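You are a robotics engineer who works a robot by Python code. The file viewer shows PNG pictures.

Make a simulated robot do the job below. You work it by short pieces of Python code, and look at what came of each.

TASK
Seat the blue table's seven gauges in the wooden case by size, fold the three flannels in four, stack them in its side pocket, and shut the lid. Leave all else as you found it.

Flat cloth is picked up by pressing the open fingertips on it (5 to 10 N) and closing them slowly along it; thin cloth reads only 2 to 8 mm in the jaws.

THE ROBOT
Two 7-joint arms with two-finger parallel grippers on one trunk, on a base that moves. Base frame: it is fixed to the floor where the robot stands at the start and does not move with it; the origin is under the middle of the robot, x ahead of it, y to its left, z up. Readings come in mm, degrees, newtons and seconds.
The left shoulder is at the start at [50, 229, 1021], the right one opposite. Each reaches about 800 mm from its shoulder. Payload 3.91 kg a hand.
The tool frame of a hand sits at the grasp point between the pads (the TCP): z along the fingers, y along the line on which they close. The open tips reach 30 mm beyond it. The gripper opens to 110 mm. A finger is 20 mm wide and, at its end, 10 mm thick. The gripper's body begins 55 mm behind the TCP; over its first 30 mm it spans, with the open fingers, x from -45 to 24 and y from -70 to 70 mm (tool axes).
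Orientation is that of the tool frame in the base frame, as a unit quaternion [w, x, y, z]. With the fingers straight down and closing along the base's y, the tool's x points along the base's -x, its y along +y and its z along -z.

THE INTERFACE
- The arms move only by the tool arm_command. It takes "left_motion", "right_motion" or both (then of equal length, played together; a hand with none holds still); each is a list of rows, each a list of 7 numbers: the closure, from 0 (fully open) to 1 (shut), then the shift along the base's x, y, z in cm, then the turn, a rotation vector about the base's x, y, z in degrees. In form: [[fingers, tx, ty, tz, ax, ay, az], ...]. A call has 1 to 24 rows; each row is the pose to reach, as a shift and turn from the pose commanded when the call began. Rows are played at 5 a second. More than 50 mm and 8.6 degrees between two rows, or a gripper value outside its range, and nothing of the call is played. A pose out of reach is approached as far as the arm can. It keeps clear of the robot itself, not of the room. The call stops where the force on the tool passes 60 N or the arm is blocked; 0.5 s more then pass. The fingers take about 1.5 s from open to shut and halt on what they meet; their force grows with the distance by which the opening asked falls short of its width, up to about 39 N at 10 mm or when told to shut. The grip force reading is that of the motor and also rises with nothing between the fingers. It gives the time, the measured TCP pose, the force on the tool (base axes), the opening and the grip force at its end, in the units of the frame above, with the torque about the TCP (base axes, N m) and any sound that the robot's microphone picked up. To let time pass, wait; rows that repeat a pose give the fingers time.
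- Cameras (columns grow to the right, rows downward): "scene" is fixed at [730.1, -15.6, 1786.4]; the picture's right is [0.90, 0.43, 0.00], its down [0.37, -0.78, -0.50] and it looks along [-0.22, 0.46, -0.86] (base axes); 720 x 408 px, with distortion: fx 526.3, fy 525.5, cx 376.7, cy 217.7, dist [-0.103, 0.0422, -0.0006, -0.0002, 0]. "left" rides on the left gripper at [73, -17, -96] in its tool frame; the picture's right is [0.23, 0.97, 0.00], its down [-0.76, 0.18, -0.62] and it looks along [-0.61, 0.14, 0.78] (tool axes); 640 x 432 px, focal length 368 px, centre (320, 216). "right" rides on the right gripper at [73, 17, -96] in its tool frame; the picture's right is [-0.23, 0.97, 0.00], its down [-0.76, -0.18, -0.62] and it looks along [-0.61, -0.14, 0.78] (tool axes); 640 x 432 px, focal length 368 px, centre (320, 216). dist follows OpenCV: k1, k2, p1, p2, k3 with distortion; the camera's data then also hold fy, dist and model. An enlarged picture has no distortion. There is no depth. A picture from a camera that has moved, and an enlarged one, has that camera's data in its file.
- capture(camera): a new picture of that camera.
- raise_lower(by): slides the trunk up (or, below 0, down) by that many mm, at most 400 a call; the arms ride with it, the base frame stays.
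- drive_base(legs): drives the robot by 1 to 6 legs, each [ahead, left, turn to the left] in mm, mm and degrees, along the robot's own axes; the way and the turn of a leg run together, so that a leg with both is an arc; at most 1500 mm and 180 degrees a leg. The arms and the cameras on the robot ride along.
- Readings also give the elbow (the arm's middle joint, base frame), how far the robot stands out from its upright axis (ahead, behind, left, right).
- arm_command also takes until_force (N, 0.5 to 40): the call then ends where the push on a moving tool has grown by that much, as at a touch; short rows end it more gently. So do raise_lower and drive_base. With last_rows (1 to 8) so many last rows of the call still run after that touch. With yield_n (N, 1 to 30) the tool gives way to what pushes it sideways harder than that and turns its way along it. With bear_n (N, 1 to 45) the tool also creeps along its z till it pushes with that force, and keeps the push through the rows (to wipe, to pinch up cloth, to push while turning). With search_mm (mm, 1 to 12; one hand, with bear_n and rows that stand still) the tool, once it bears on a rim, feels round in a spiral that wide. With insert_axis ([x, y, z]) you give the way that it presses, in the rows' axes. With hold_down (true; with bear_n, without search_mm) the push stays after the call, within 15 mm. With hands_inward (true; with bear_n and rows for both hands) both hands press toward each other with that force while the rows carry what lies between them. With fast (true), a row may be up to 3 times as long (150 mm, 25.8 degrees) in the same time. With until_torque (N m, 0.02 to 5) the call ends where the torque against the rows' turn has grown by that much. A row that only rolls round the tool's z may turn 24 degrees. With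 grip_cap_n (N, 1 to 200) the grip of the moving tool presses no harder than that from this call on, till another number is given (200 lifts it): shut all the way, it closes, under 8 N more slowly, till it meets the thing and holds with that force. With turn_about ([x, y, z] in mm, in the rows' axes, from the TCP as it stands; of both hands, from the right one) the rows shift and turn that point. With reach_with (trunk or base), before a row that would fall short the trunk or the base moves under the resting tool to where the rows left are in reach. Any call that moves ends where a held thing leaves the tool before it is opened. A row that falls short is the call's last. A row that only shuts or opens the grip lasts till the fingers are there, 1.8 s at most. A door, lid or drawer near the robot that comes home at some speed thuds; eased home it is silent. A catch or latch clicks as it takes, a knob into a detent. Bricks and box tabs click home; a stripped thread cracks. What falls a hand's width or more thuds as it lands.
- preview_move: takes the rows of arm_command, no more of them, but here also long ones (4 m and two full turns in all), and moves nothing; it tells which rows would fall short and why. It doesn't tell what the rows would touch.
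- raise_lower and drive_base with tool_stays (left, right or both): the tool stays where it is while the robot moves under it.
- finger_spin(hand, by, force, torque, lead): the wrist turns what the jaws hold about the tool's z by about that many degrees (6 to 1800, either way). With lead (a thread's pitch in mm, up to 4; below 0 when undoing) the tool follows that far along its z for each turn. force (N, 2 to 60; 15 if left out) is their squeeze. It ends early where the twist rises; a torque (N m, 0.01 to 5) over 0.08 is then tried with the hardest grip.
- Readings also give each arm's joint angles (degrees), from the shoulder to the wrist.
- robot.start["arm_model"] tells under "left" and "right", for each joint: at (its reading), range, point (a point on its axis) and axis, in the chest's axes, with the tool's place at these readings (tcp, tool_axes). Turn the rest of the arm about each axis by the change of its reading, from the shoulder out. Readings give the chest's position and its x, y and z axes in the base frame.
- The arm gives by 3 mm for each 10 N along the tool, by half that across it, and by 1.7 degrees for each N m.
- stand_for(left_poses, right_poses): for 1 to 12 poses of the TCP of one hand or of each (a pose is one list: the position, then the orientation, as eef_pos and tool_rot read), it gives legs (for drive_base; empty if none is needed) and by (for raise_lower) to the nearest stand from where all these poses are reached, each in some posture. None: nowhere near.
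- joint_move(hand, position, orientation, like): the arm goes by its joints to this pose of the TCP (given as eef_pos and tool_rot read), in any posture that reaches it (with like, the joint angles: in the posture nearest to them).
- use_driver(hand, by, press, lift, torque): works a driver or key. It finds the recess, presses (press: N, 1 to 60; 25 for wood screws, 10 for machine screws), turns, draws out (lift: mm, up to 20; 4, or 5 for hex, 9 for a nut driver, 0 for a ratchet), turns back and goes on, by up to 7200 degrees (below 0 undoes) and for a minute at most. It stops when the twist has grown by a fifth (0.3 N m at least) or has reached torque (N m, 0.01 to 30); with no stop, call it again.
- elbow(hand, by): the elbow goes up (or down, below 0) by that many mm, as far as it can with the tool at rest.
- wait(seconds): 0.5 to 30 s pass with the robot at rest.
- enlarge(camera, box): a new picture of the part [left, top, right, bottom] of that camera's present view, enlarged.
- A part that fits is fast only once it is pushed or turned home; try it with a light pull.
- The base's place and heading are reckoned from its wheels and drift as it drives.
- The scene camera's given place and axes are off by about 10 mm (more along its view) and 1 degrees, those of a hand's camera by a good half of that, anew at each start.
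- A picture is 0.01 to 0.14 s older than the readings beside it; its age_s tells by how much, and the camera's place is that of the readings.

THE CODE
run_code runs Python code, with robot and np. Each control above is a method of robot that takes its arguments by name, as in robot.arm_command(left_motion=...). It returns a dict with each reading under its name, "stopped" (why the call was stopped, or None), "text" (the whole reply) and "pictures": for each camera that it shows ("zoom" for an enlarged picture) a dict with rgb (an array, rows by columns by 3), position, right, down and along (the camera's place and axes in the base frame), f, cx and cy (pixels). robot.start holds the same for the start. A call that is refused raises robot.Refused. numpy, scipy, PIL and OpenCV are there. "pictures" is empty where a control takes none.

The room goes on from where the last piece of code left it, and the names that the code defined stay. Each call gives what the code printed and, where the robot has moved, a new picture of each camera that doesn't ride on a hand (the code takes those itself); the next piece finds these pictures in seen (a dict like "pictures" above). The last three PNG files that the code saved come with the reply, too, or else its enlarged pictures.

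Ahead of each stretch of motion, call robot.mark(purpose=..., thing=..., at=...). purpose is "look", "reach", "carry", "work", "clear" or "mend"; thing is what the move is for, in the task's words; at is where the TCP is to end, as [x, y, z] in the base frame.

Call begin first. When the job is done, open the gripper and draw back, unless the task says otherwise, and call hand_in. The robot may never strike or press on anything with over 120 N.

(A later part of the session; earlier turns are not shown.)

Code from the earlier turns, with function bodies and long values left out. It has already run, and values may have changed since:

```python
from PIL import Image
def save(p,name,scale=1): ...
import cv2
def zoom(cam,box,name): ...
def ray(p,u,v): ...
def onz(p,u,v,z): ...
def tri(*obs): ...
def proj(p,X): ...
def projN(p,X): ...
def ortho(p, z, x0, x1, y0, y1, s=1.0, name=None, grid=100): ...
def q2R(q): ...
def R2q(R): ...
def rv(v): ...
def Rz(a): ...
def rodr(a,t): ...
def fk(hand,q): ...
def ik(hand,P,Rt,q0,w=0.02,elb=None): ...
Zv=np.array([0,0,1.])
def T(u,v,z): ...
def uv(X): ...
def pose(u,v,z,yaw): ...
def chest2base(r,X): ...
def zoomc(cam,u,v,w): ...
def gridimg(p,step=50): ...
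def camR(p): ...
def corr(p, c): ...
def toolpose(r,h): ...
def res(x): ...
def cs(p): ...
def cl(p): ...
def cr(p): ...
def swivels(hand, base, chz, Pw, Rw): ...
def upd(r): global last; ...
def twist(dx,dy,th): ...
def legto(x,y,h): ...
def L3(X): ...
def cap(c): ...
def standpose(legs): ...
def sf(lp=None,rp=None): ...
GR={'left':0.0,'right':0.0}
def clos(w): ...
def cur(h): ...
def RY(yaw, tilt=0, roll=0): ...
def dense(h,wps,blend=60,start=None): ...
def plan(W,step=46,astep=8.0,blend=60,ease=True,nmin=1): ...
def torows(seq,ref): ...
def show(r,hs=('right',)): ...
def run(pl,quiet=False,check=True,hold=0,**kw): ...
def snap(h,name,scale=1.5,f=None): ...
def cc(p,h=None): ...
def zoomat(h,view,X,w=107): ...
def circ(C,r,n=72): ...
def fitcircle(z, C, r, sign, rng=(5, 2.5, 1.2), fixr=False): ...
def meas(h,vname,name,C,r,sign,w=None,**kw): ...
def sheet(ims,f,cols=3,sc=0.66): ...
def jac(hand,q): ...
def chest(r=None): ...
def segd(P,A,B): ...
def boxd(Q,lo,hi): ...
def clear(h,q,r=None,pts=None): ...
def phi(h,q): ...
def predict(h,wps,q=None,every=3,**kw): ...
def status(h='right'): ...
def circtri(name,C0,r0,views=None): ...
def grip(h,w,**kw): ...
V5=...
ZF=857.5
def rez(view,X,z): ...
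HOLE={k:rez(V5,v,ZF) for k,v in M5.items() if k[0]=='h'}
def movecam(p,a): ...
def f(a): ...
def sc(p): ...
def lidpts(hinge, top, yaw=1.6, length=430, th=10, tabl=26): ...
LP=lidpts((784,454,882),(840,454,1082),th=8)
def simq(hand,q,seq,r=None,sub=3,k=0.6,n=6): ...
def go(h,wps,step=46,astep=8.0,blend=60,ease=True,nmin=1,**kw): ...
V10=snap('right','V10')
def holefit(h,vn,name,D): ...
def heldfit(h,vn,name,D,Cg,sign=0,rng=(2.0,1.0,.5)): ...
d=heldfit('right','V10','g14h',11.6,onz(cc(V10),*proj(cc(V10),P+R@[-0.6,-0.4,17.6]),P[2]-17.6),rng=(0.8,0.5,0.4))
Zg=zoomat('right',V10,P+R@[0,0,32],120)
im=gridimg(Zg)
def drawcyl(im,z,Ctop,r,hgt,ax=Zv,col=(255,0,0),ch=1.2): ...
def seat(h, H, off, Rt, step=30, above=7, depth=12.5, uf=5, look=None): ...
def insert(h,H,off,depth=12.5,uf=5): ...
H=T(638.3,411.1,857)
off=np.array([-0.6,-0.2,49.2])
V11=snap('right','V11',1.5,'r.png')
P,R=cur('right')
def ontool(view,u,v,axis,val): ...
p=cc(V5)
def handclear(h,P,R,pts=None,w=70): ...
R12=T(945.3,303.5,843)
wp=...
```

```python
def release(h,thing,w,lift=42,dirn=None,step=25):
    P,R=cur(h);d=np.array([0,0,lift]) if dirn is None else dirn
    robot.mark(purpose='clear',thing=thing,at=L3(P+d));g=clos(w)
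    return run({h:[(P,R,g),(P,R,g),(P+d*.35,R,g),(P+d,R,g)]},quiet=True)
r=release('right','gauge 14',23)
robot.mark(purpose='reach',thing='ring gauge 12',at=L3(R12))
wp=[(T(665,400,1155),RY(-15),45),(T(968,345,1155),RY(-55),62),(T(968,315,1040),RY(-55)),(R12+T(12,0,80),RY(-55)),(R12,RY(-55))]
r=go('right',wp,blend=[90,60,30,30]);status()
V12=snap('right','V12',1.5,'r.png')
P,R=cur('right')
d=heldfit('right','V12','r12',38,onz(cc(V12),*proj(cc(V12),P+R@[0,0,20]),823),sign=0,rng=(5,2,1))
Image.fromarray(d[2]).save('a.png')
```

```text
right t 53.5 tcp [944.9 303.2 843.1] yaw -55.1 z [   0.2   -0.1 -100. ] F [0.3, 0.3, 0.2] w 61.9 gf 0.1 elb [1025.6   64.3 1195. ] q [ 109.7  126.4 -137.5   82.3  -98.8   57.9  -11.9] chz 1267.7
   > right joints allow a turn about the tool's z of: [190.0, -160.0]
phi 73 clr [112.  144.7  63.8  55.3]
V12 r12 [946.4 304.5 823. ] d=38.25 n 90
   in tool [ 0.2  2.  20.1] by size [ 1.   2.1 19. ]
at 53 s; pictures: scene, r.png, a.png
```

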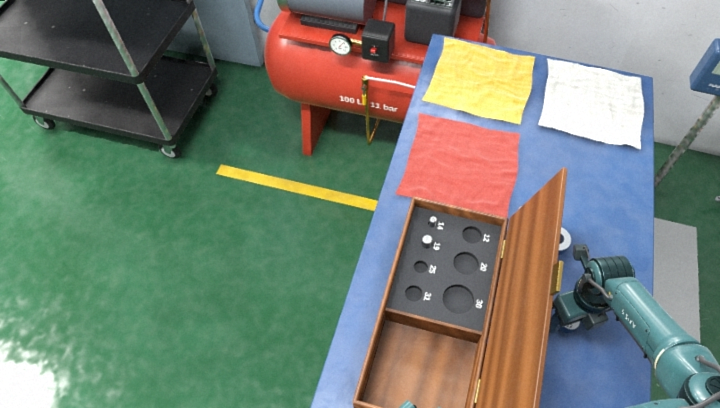

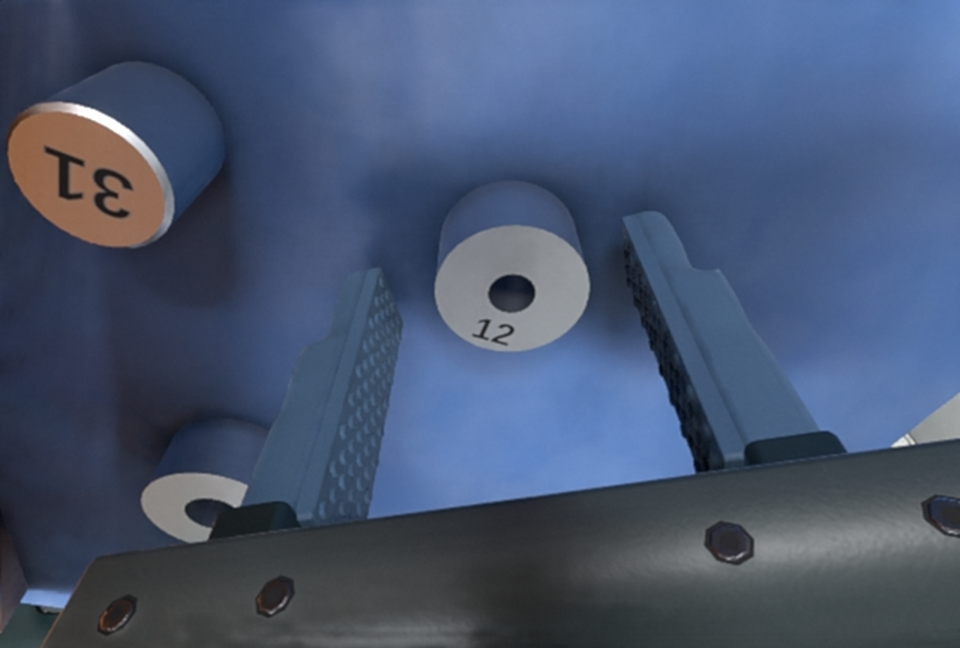

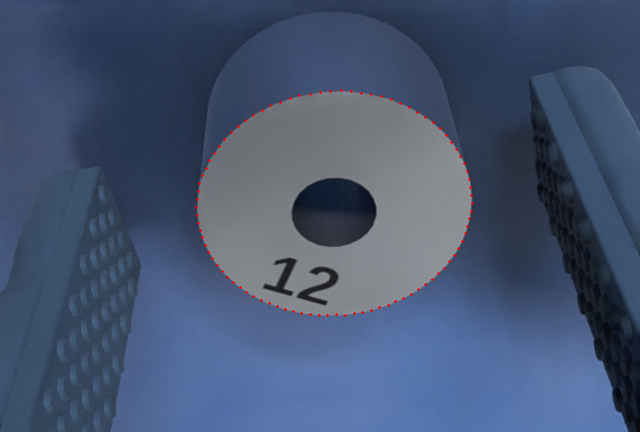

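```python
b=meas('right','V12','r12b',d[0],5.9,1,rng=(1.5,.8,.5))
g=meas('right','V12','g31',onz(cc(V12),88/1.5,178/1.5,831),14.3,0,rng=(3,.8,.5))
P,R=cur('right')
for zb in(40,43,46): print(zb,proj(cc(V12),P+R@[1+19,2.1,zb])*1.5)
p=P+R@[0.5,2,0]
r=run({'right':[(p,R,clos(49)),(p,R,clos(29))]})
P,R=cur('right')
wp=[(P+T(16,2,90),RY(-55)),(T(970,320,1060),RY(-55)),(T(965,360,1160),RY(-55)),(T(725,410,1160),RY(-55)),(HOLE['h12']+[0,0,140],RY(-55)),(HOLE['h12']+[0,0,32],RY(-55))]
qs=predict('right',wp,every=2,blend=[30,30,60,70,0])
```

```text
V12 r12b [946.4 304.5 823. ] d=11.89 n 90
V12 g31 [854.5 304.6 831. ] d=30.89 n 81
40 [493.4 187.5]
43 [493.2 182.5]
46 [493.1 177.8]
right t 54.4 tcp [946.1 305.1 842.8] yaw -55.1 z [   0.2   -0.1 -100. ] F [0.6, 0.3, 0.1] w 37.4 gf 31.1 elb [1024.6   65.3 1195. ] q [ 109.8  126.2 -137.5   81.7  -98.5   57.9  -12.3] chz 1267.5
   > right joints allow a turn about the tool's z of: [190.0, -160.0]
0 [950.4 305.7 866.8] err 0 phi 74 elb [1030.8   58.6 1207.5] clr [119.7 156.2  62.9  54.5] [ 106.  127. -132.   85.  -98.   60.  -12.]
2 [963.4 309.4 954.4] err 0 phi 78 elb [1045.6   38.5 1245.5] clr [141.5 191.2  80.2  43.7] [  94.  131. -113.   91.  -93.   71.  -14.]
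4 [ 968.8  318.6 1042.4] err 0 phi 82 elb [1048.7   32.3 1277. ] clr [154.8 215.2 137.1  51.2] [ 87. 132. -96.  92. -88.  81. -16.]
6 [ 964.9  346.7 1125.9] err 0 phi 87 elb [1036.8   55.2 1303.1] clr [161.2 227.5 203.1  66.5] [ 79. 128. -80.  85. -84.  92. -17.]
8 [ 895.7  374.4 1160. ] err 0 phi 88 elb [1009.4   98.4 1315.2] clr [161.7 222.  207.   48.3] [ 72. 119. -69.  84. -82.  96.  -9.]
10 [ 808.9  392.5 1160. ] err 0 phi 90 elb [ 971.9  143.4 1308.7] clr [157.5 184.4 186.7  48. ] [ 67. 109. -61.  84. -84.  97.   2.]
12 [ 732.6  408.7 1129.8] err 0 phi 92 elb [ 926.9  181.7 1286.8] clr [149.9 138.  151.6  61.5] [ 63.  97. -57.  81. -88.  96.   9.]
14 [ 723.4  411.4 1042.5] err 0 phi 80 elb [ 918.3  187.5 1279.5] clr [140.1 127.6 116.1  46.8] [ 56.  95. -66.  80. -85.  81.  10.]
16 [722.8 411.9 953.8] err 0 phi 70 elb [ 899.5  198.1 1259.6] clr [115.  102.   70.8  23.9] [ 50.  90. -74.  75. -84.  67.   9.]
18 [722.8 411.9 889.5] err 0 phi 65 elb [ 878.3  205.9 1233.6] clr [84.1 71.1 39.1 10.9] [ 45.  84. -78.  69. -82.  59.   6.]
at 54 s; pictures: scene, 168_zoom.png, 169_zoom.png
```

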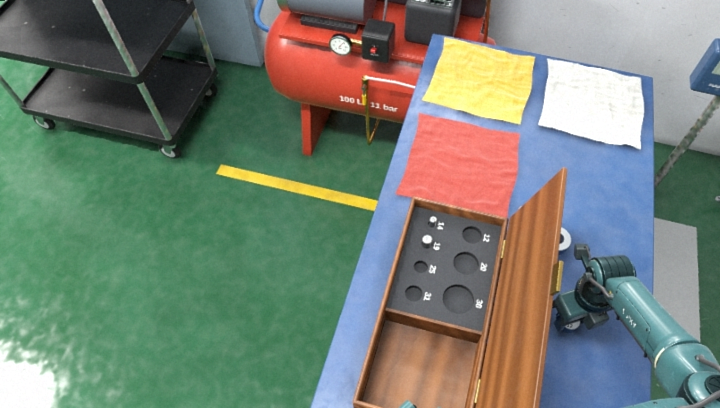

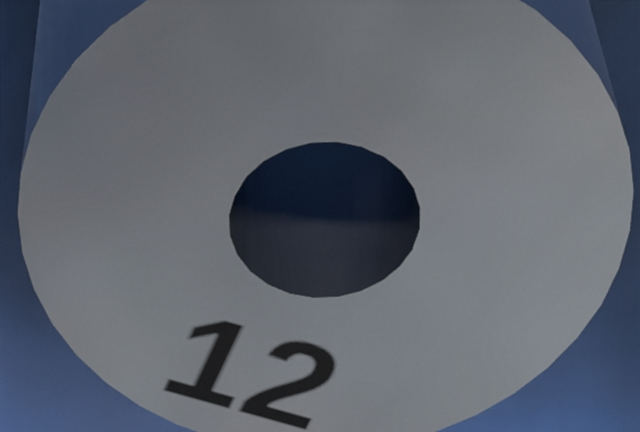

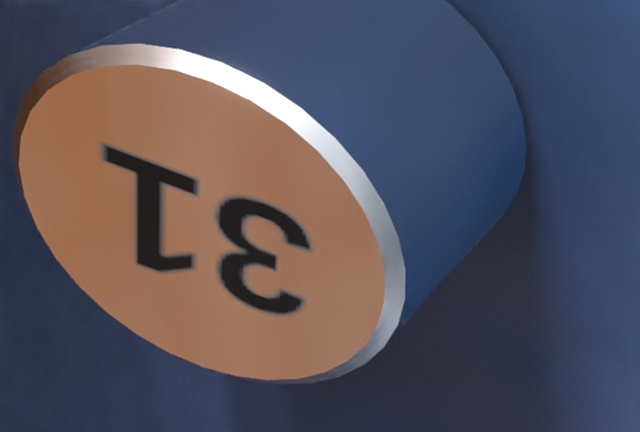

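```python
robot.mark(purpose='carry',thing='ring gauge 12',at=L3(HOLE['h12']+[0,0,32]))
wp=[(P+T(16,2,90),RY(-55)),(T(970,320,1060),RY(-55)),(T(965,360,1160),RY(-52)),(T(720,410,1160),RY(-42)),(HOLE['h12']+[0,0,118],RY(-40))]
r=go('right',wp,blend=[30,30,60,70]);status()
V13=snap('right','V13',1.5,'r.png');P,R=cur('right')
a=holefit('right','V13','h12',40.7);b=holefit('right','V13','h30',60.5)
d=heldfit('right','V13','r12h',38.5,P+R@[-0.5,0,20.5],rng=(2,1,.5))
sheet([a[2],b[2],d[2]],'a.png',3,.66)
```

```text
right t 58.4 tcp [722.6 411.9 974.9] yaw -40.0 z [  -0.1    0.3 -100. ] F [0.0, 0.2, -1.5] w 37.4 gf 31.0 elb [ 906.8  193.8 1262.9] q [ 63.3  91.8 -83.5  77.3 -84.6  70.3  -5.7] chz 1265.8
   > right joints allow a turn about the tool's z of: [170.0, -160.0]
phi 73 clr [120.7 107.8  79.9  36.4]
V13 h12 [720.8 410.8 857.5] d=40.19 n 73
   by size [721.1 410.4 856.1]
V13 h30 [725.4 266.4 857.5] d=60.55 n 59
   by size [725.  267.8 858.9]
V13 r12h [723.4 411.2 954.4] d=38.39 n 79
   in tool [-1.1 -0.1 20.5] by size [-1.1 -0.1 20.5]
at 58 s; pictures: scene, r.png, a.png
```

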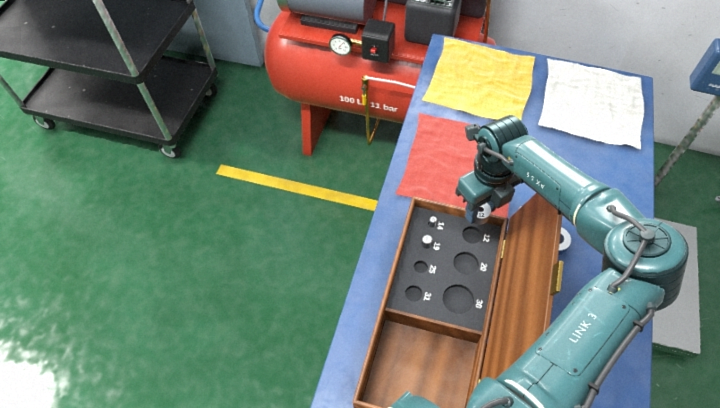

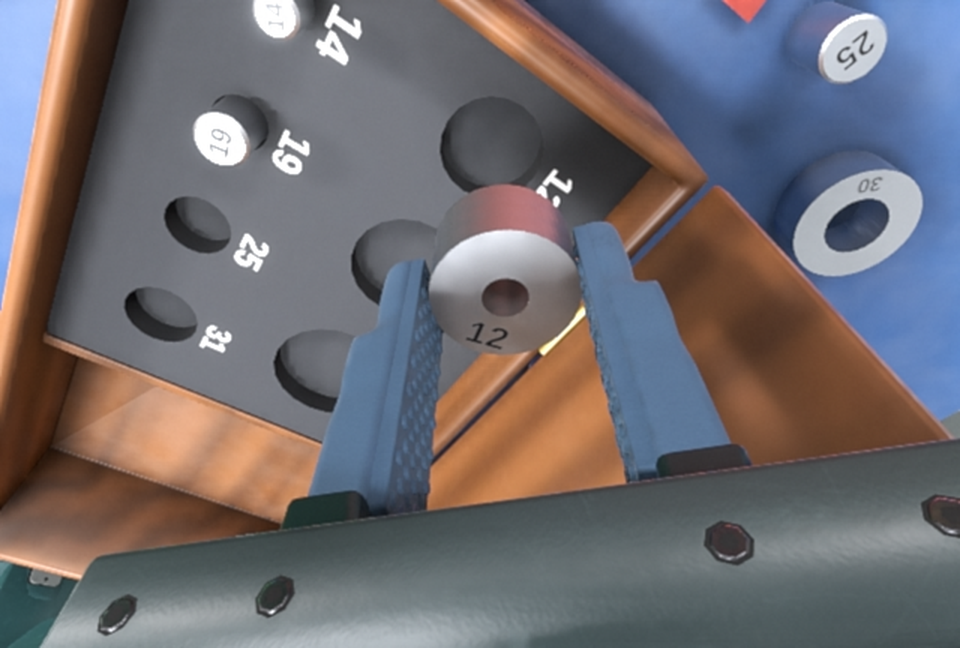

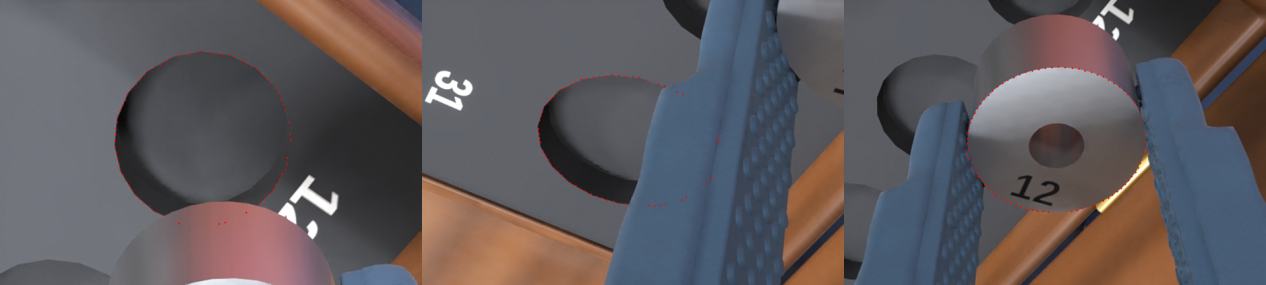

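```python
g25=meas('right','V13','g25',onz(cc(V13),853/1.5,48/1.5,831),11.5,-1,rng=(3,1,.5))[0]
r30,rr30,_=meas('right','V13','r30',onz(cc(V13),858/1.5,221/1.5,823),30,-1)
b=meas('right','V13','r30b',r30,15,1,rng=(2,1,.5))
H=T(721.0,410.6,856.8);off=np.array([-1.1,-0.1,44.5])
qs=predict('right',[(H+[0,0,32],RY(-40))],every=9)
if clear('right',qs[-1])[:3].min()>20:
    r=seat('right',H,off,RY(-40),look=True)
    V14=snap('right','V14');P,R=cur('right')
    Zg=zoomat('right',V14,H+[0,0,10],180)
    im=drawcyl(gridimg(Zg),Zg,P+R@[-1.1,-.1,20.5],19.25,24,ch=0)
    for X in circ(H,20.3,48)[0]:
        u,v=proj(cc(Zg),X);cv2.circle(im,(int(round(u-.5)),int(round(v-.5))),1,(0,255,0),-1)
    Image.fromarray(im).resize((1280,864)).save('b.png')
```

```text
V13 g25 [816.9 518.3 831. ] d=24.63 n 80
V13 r30 [896.9 476.1 823. ] d=58.07 n 90
V13 r30b [897.  476.1 823. ] d=29.71 n 90
0 [722.2 411.6 951.2] err 0 phi 70 elb [ 899.6  198.2 1257.6] clr [113.1 100.2  68.7  30.3] [ 61.  90. -85.  76. -84.  67.  -6.]
2 [721.  410.6 888.8] err 0 phi 63 elb [ 876.4  207.4 1236.6] clr [86.7 73.7 41.3 17.8] [ 55.  84. -89.  69. -80.  58.  -8.]
residual [-0.3 -0.4 -6.9]
phi 65 clr [95.6 82.6 49.4 22.2]
at 60 s; pictures: scene, b.png
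```

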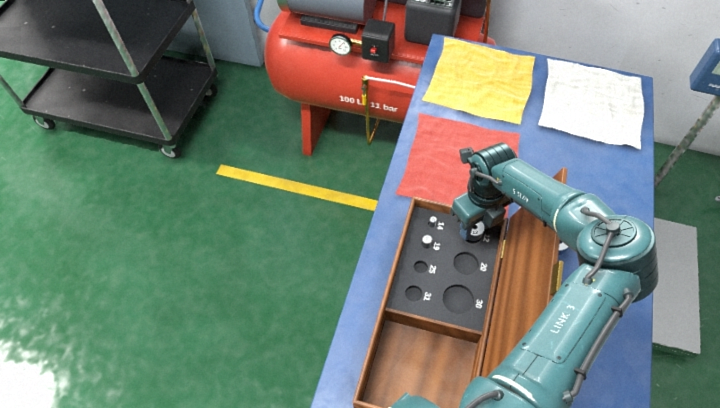

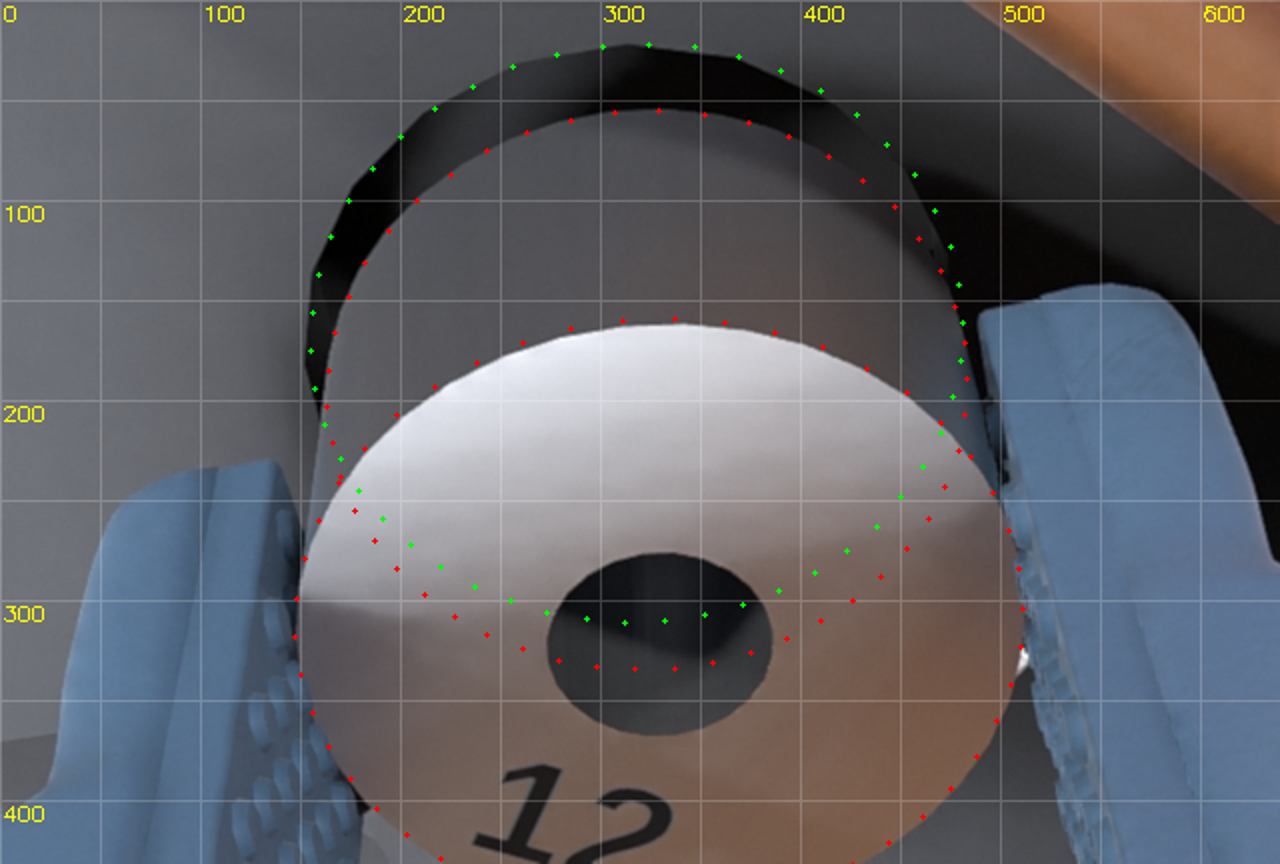

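```python
P,R=cur('right');H2=H+R@[0,-0.5,0]
r=insert('right',H2,off)
V15=snap('right','V15',1.5,'r.png')
```

```text
right t 61.5 tcp [720.5 411.5 890.1] yaw -40.1 z [  -0.5    0.3 -100. ] F [0.2, 0.6, 0.8] w 37.4 gf 31.7 elb [ 876.6  207.4 1236.9] q [ 55.   84.2 -88.3  69.  -80.2  57.6  -8.3] chz 1265.8
   > right joints allow a turn about the tool's z of: [180.0, -160.0]
   > stopped in row 6 (right hand): the force on the tool changed by as much as was asked; the commanded pose now lies on the row's line, as far along as the tool got
bottom below foam 11.2 lateral [0.4 0.6]
at 61 s; pictures: scene, r.png
```

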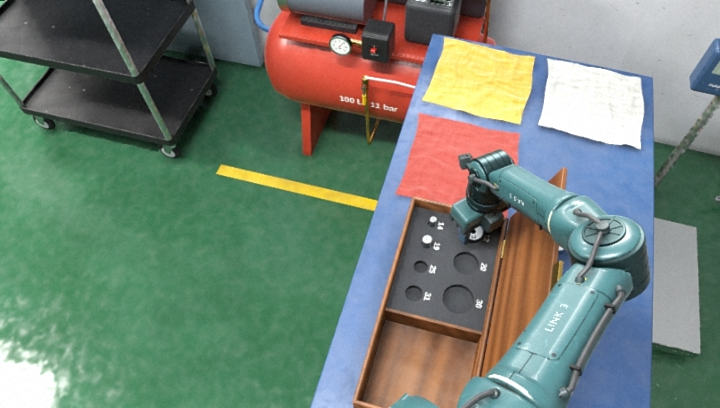

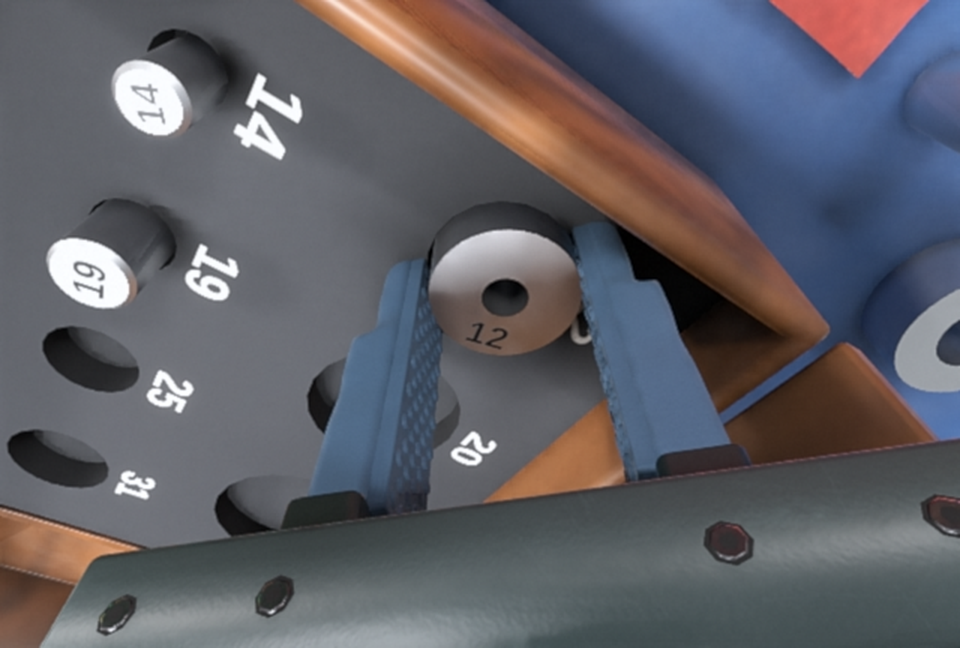

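```python
def handclear(h,P,R,pts=None,w=60):
    Q=((LP if pts is None else pts)-P)@R;s=1 if h=='right' else -1
    return min(boxd(Q,[-45,-25,-100],[24,25,-55]),boxd(Q,[-26,-60,-115],[26,60,-55]),boxd(Q,[-10,-w/2-18,-55],[10,w/2+18,30]),boxd(Q,[30,17*s-22,-135],[100,17*s+22,-85]),segd(Q,np.array([0,0,-115.]),np.array([0,0,-190.]))-45)
G31=T(854.3,304.5,831);R20=T(884,174.5,822.5)
def graspP(top,R,deep): # pad centre of the fingertip 'deep' below the top, on the axis
    return top-Zv*deep-R@[0,0,30]+R@[0,0,0]
HOLE['h20']=T(724.6,345.5,857)
for nm,top,deep,hz in(('31',G31,15,877),('20',R20,9,869)):
    print(nm)
    for tilt in(-30,-20,15,20,25,30):
        print(tilt,'pick',[int(handclear('right',graspP(top,RY(y,tilt),deep),RY(y,tilt))) for y in range(-180,1,20)],'place',[int(handclear('right',graspP(np.r_[HOLE['h'+nm][:2],hz],RY(y,tilt),deep),RY(y,tilt))) for y in range(-180,1,20)])
print(list(range(-180,1,20)))
```

```text
31
-30 pick [-22, -25, -36, -42, -41, -7, 8, 9, 7, 5] place [137, 124, 111, 102, 99, 86, 71, 59, 43, 36]
-20 pick [-41, -41, -41, -42, -39, -16, 0, 0, 0, 0] place [121, 112, 109, 102, 98, 90, 79, 78, 78, 74]
15 pick [26, 19, 8, 0, -17, -35, -42, -44, -42, -44] place [37, 31, 40, 63, 90, 98, 101, 109, 121, 136]
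20 pick [34, 28, 17, 0, -12, -36, -43, -41, -41, -41] place [24, 19, 31, 56, 88, 98, 101, 109, 121, 137]
25 pick [42, 35, 23, 5, -7, -37, -43, -43, -35, -31] place [11, 7, 20, 50, 85, 98, 101, 109, 121, 137]
30 pick [50, 43, 29, 11, -1, -37, -42, -39, -26, -22] place [0, 0, 10, 43, 83, 99, 101, 109, 122, 137]
20
-30 pick [-43, -40, -41, -43, -18, 12, 33, 35, 31, 30] place [55, 42, 30, 21, 15, 5, 0, -18, -36, -43]
-20 pick [-42, -43, -41, -38, -15, 7, 21, 18, 10, 8] place [39, 30, 28, 19, 15, 9, 0, 0, -2, -7]
15 pick [51, 45, 33, 17, 6, -10, -29, -39, -43, -43] place [0, 0, 0, 0, 9, 14, 17, 27, 39, 54]
20 pick [60, 54, 42, 23, 9, -12, -34, -42, -44, -42] place [-7, -3, 0, 0, 7, 14, 18, 27, 40, 54]
25 pick [68, 61, 49, 30, 11, -12, -40, -43, -41, -44] place [-26, -21, -7, 0, 4, 14, 19, 28, 40, 54]
30 pick [76, 69, 55, 36, 15, -12, -42, -42, -41, -43] place [-43, -38, -22, 0, 2, 15, 20, 29, 40, 55]
[-180, -160, -140, -120, -100, -80, -60, -40, -20, 0]
at 61 s; pictures: none, as the robot has not moved
```

```python
r=release('right','ring gauge 12',44,dirn=T(-3,-2,42))
Rg=RY(-170,22);Pg=graspP(G31,Rg,14);ax=-Rg[:,2]
robot.mark(purpose='reach',thing='gauge 31',at=L3(Pg))
wp=[(T(715,385,1160),RY(-80,4),50),(T(975,335,1160),RY(-150,16),56),(Pg+ax*200+T(8,0,0),Rg),(Pg+ax*55,Rg)]
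qs=predict('right',wp,every=2,blend=[70,70,40])
m=min(clear('right',q).min() for q in qs);print(m)
if m>22:
    r=go('right',wp,blend=[70,70,40]);status()
    V16=snap('right','V16',1.5,'r.png')
```

```text
0 [716.8 406.6 957.3] err 0 phi 72 elb [ 900.4  197.6 1258.8] clr [114.5 101.6  72.1  38.4] [ 60.  90. -83.  77. -85.  68.   0.]
2 [ 716.   397.  1047.3] err 0 phi 83 elb [ 919.3  187.  1273.7] clr [135.2 122.5 114.9  57.9] [ 67.  95. -74.  83. -86.  85.  18.]
4 [ 723.1  386.8 1129.4] err 0 phi 94 elb [ 925.9  182.7 1278.9] clr [142.6 130.2 144.6  71.7] [ 72.  96. -65.  84. -87. 101.  34.]
6 [ 761.   376.4 1157.7] err 0 phi 96 elb [ 949.3  165.4 1289.2] clr [149.  151.9 164.3  55.3] [ 72. 102. -62.  84. -83. 104.  45.]
8 [ 816.9  365.4 1160. ] err 0 phi 90 elb [ 981.5  133.9 1306.4] clr [155.8 189.9 188.3  46.1] [ 70. 111. -64.  83. -76. 101.  53.]
10 [ 875.2  354.2 1160. ] err 0 phi 85 elb [1005.   101.7 1322.9] clr [162.9 226.2 208.   48. ] [ 68. 119. -68.  81. -69.  98.  58.]
12 [ 930.2  343.2 1157.5] err 0 phi 80 elb [1019.4   75.5 1334.7] clr [168.1 243.5 227.4  62.8] [ 67. 125. -73.  77. -64.  96.  63.]
14 [ 962.4  332.  1126.5] err 0 phi 75 elb [1030.1   56.9 1332.9] clr [168.9 247.6 224.1  77.7] [ 69. 129. -83.  76. -58.  90.  70.]
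16 [ 948.   320.9 1040. ] err 0 phi 68 elb [1038.6   49.1 1308.4] clr [162.4 232.7 164.8  75.8] [ 75. 130. -99.  81. -55.  74.  80.]
18 [913.2 314.2 955.9] err 0 phi 62 elb [1030.4   71.  1283.2] clr [151.5 208.2 100.2  50.8] [  81.  124. -114.   83.  -54.   60.   82.]
20 [885.7 310.  895.8] err 0 phi 55 elb [1014.5   97.6 1262.7] clr [140.4 182.9  66.7  40.9] [  86.  118. -127.   82.  -52.   50.   81.]
38.42201633729713
right t 67.6 tcp [885.8 309.4 895.5] yaw -170.1 z [-37.3  -5.6 -92.6] F [0.1, 0.6, 1.0] w 56.4 gf 0.1 elb [1027.8   71.9 1225.9] q [  98.7  123.9 -127.9   82.7  -65.3   57.1   86.5] chz 1262.7
   > right joints allow a turn about the tool's z of: [140.0, -260.0]
phi 69 clr [125.1 165.9  67.2  41. ]
at 68 s; pictures: scene, r.png
```

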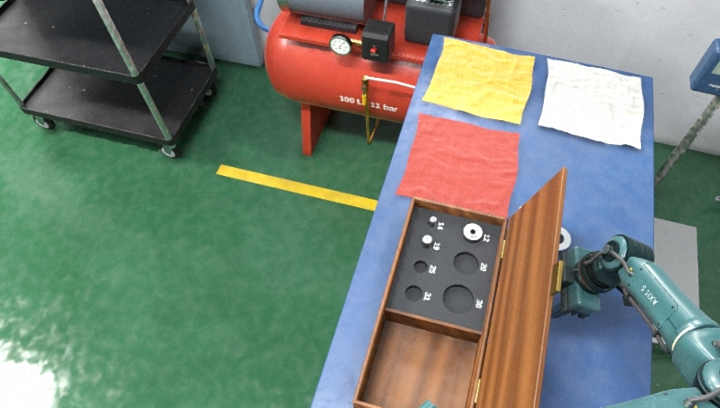

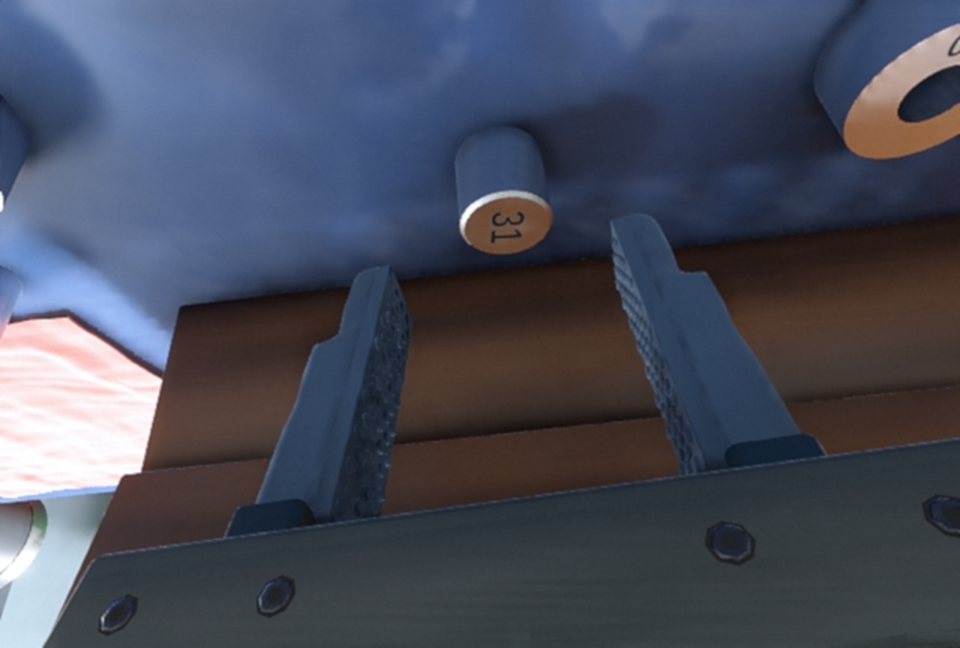

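```python
d=heldfit('right','V16','g31',28.6,onz(cc(V16),506/1.5,225/1.5,831),rng=(2.5,.7,.5))
print(uv(d[0]),uv(d[1]));Image.fromarray(d[2]).save('a.png')
```

```text
V16 g31 [850.6 304.4 831. ] d=31.51 n 82
   in tool [-8.6 -0.6 73.1] by size [-0.2  0.7 57.3]
[850.6 304.4 831. ] [864.4 305.4 842.4]
at 68 s; pictures: a.png
```

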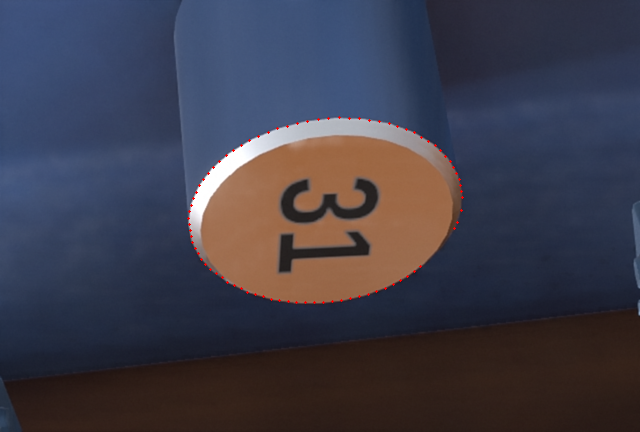

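```python
d=heldfit('right','V16','g31',28.6,d[0]+T(-1.0,0,0),rng=(1.1,.6,.4))
print(uv(d[0]),uv(d[1]));im1=d[2]
top=d[1]
if abs(top[2]-831)<4:
    Pg=graspP(top,Rg,15)+T(-1.5,0,0)
    r=go('right',[(Pg,Rg,46)],step=26)
    V17=snap('right','V17')
    r=grip('right',22)
    V18=snap('right','V18');P,R=cur('right')
    AX=R.T@Zv
    sheet([im1,V17['rgb'].astype(np.uint8),V18['rgb'].astype(np.uint8)],'a.png',3,.66)
    Rp=RY(-90,22);Pp=graspP(HOLE['h31']+[0,0,20],Rp,15)
    wp=[(P+ax*60+[0,0,5],Rg),(P+ax*200+T(8,0,0),Rg),(T(965,335,1165),RY(-160,22)),(T(660,290,1165),RY(-105,22)),(Pp+[0,0,75],Rp),(Pp,Rp)]
    qs=predict('right',wp,every=2,blend=[20,40,60,90,0])
```

```text
V16 g31 [849.2 304.4 831. ] d=29.15 n 85
   in tool [-9.8 -0.7 73.6] by size [-7.9 -0.4 70. ]
[849.2 304.4 831. ] [852.4 304.6 833.6]
right t 68.8 tcp [861.6 306.3 846.1] yaw -170.1 z [-37.1  -6.3 -92.6] F [0.3, 0.2, 0.3] w 47.4 gf 0.0 elb [1010.5   95.1 1207.8] q [ 106.4  119.  -142.    79.2  -62.9   49.7   85.9] chz 1262.7
   > right joints allow a turn about the tool's z of: [110.0, -260.0]
right t 69.6 tcp [862.2 306.5 846.1] yaw -170.1 z [-37.1  -6.3 -92.6] F [1.0, 0.4, 0.4] w 30.1 gf 30.1 elb [1010.5   95.1 1207.8] q [ 106.4  119.  -142.    79.1  -62.9   49.7   85.8] chz 1262.7
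   > left_mean force: [0.09, 0.72, -0.08]
   > right_mean force: [0.62, 0.23, 0.45]
   > right joints allow a turn about the tool's z of: [110.0, -260.0]
0 [870.7 308.  869.4] err 0 phi 65 elb [1017.6   87.5 1219.7] clr [119.6 154.2  57.5  33.4] [ 102.  121. -135.   81.  -63.   53.   86.]
2 [906.1 313.7 952.2] err 0 phi 71 elb [1036.7   59.8 1253.9] clr [139.4 190.9  92.8  45. ] [  90.  127. -115.   84.  -63.   64.   86.]
4 [ 941.9  320.2 1034.8] err 0 phi 75 elb [1043.9   42.8 1283.1] clr [152.8 216.6 157.3  69.7] [  83.  130. -100.   82.  -60.   77.   84.]
6 [ 956.9  329.9 1123.1] err 0 phi 80 elb [1036.9   50.6 1311.6] clr [161.3 234.1 221.3  75.7] [ 75. 129. -84.  76. -58.  91.  79.]
8 [ 906.1  326.3 1165. ] err 0 phi 81 elb [1024.5   67.7 1329.2] clr [165.  241.5 225.9  60.7] [ 69. 127. -73.  80. -56.  97.  76.]
10 [ 818.9  313.5 1165. ] err 0 phi 82 elb [1005.2   97.7 1330.8] clr [163.5 233.1 200.5  28.6] [ 64. 120. -67.  89. -56.  97.  76.]
12 [ 732.6  300.6 1164.2] err 0 phi 86 elb [ 969.2  143.3 1316.9] clr [157.4 190.1 183.8  82.7] [ 59. 109. -56.  93. -59.  99.  77.]
14 [ 670.1  287.6 1131. ] err 0 phi 89 elb [ 928.8  179.9 1289. ] clr [147.9 141.1 149.1 128.7] [ 55.  98. -52.  94. -64. 100.  74.]
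16 [ 649.6  274.9 1045.2] err 0 phi 82 elb [ 910.6  192.1 1271.7] clr [130.  117.2 112.3 124.1] [ 49.  93. -59.  96. -68.  89.  67.]
18 [642.7 264.8 955.8] err 0 phi 76 elb [ 888.3  202.9 1243. ] clr [ 95.7  82.7  71.3 106.4] [ 43.  87. -65.  93. -73.  79.  60.]
20 [642.7 264.8 890.3] err 0 phi 72 elb [ 870.2  207.3 1215. ] clr [64.4 51.4 43.  95.6] [ 39.  81. -68.  86. -75.  72.  56.]
at 70 s; pictures: scene, a.png
```

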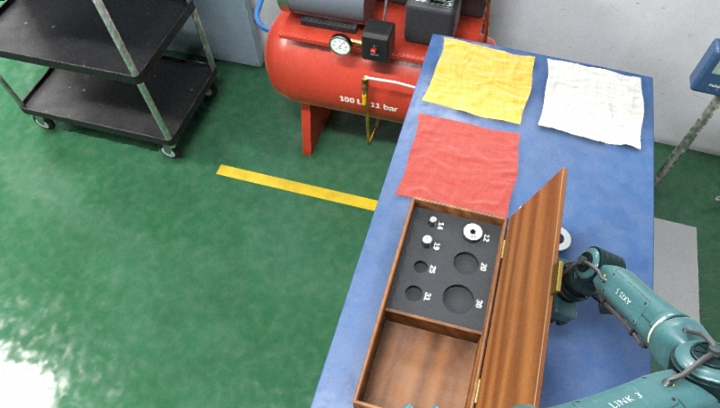

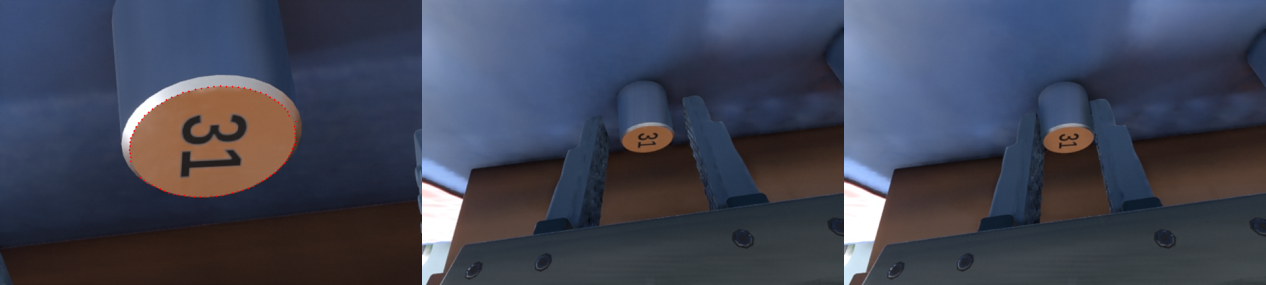

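```python
robot.mark(purpose='carry',thing='gauge 31',at=L3(Pp))
wp=[(P+ax*60+[0,0,5],Rg),(P+ax*200+T(8,5,0),Rg),(T(965,352,1168),RY(-160,22)),(T(665,325,1168),RY(-105,22)),(Pp+T(0,14,62),Rp)]
r=go('right',wp,blend=[20,40,60,90]);status()
V19=snap('right','V19',1.5,'r.png');P,R=cur('right')
print('axis',uv(R@AX))
a=holefit('right','V19','h31',33.5)
g0=V18['R'].T@(d[1]-V18['P']);print(g0)
d2=heldfit('right','V19','g31h',28.6,P+R@[g0[0],0,g0[2]],rng=(1.3,.7,.4))
sheet([a[2],d2[2]],'a.png',2,1)
```

```text
right t 74.1 tcp [642.8 279.1 951.8] yaw -89.8 z [  0.8 -37.4 -92.7] F [0.0, 0.0, -1.5] w 30.1 gf 30.3 elb [ 880.3  205.7 1241.1] q [ 49.8  85.  -71.7  88.3 -73.1  79.5  57.3] chz 1265.6
   > right joints allow a turn about the tool's z of: [110.0, -230.0]
phi 76 clr [ 91.4  78.4  71.2 105.1]
axis [-0. -0.  1.]
V19 h31 [641.5 250.6 857.5] d=33.34 n 71
   by size [641.5 250.8 857.7]
[-4.5  0.2 15.3]
V19 g31h [643.1 269.6 939.3] d=28.36 n 90
   in tool [-4.1  0.1 15.2] by size [-4.6  0.1 15.8]
at 74 s; pictures: scene, r.png, a.png
```

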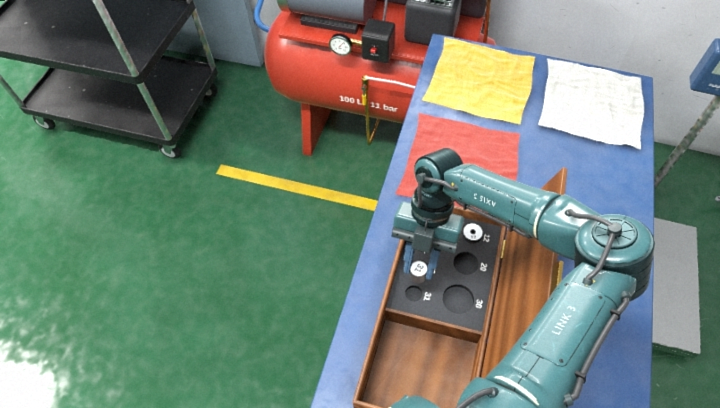

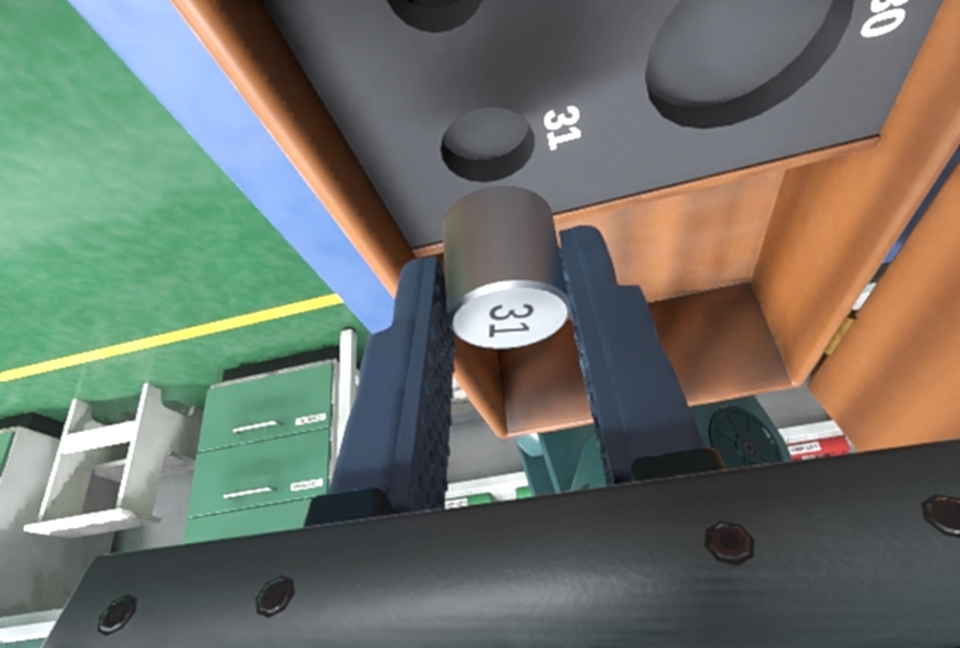

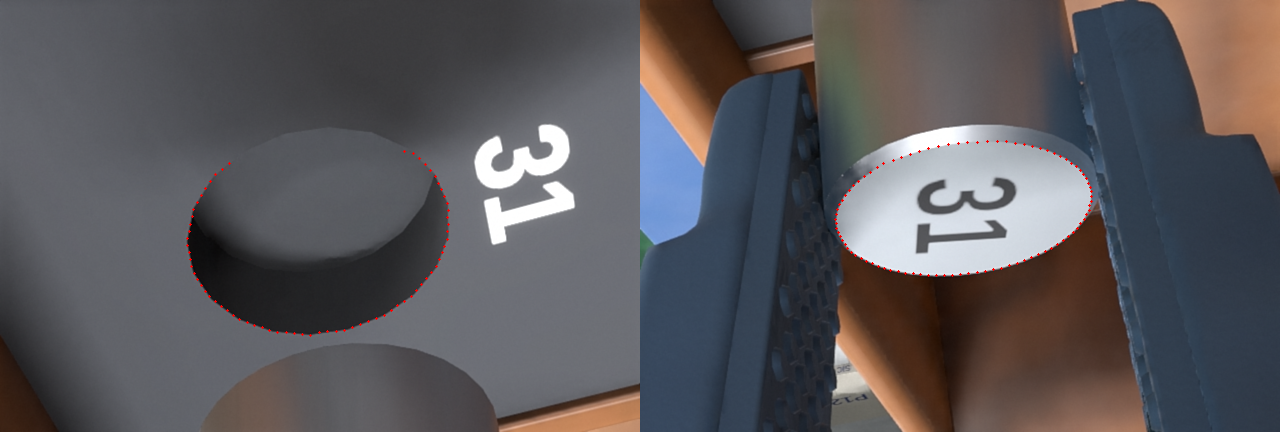

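```python
def overlay(h,name,H,Dh,topt,D,hgt,AXt,ch,box=170):
    v=snap(h,name);P,R=cur(h)
    Zg=zoomat(h,v,H+[0,0,12],box)
    im=drawcyl(gridimg(Zg),Zg,P+R@topt,D/2,hgt,ax=R@AXt,ch=ch)
    for X in circ(H,Dh/2,48)[0]:
        u,v_=proj(cc(Zg),X);cv2.circle(im,(int(round(u-.5)),int(round(v_-.5))),1,(0,255,0),-1)
    Image.fromarray(im).resize((1280,864)).save('b.png');print('px/mm',Zg['f']/((H-cc(Zg)['position'])@cc(Zg)['along']))
H=T(641.5,250.8,857.7);topt=np.array([-4.6,0.1,15.8]);off=topt-AX*32.5
r=seat('right',H,off,Rp,look=True)
overlay('right','V20',H,33.4,topt,31,32.5,AX,1.2)
```

```text
residual [ 0.7  0.2 -7.7]
phi 72 clr [ 79.6  66.6  55.3 100.6]
px/mm 8.807656223103406
at 75 s; pictures: scene, b.png
```

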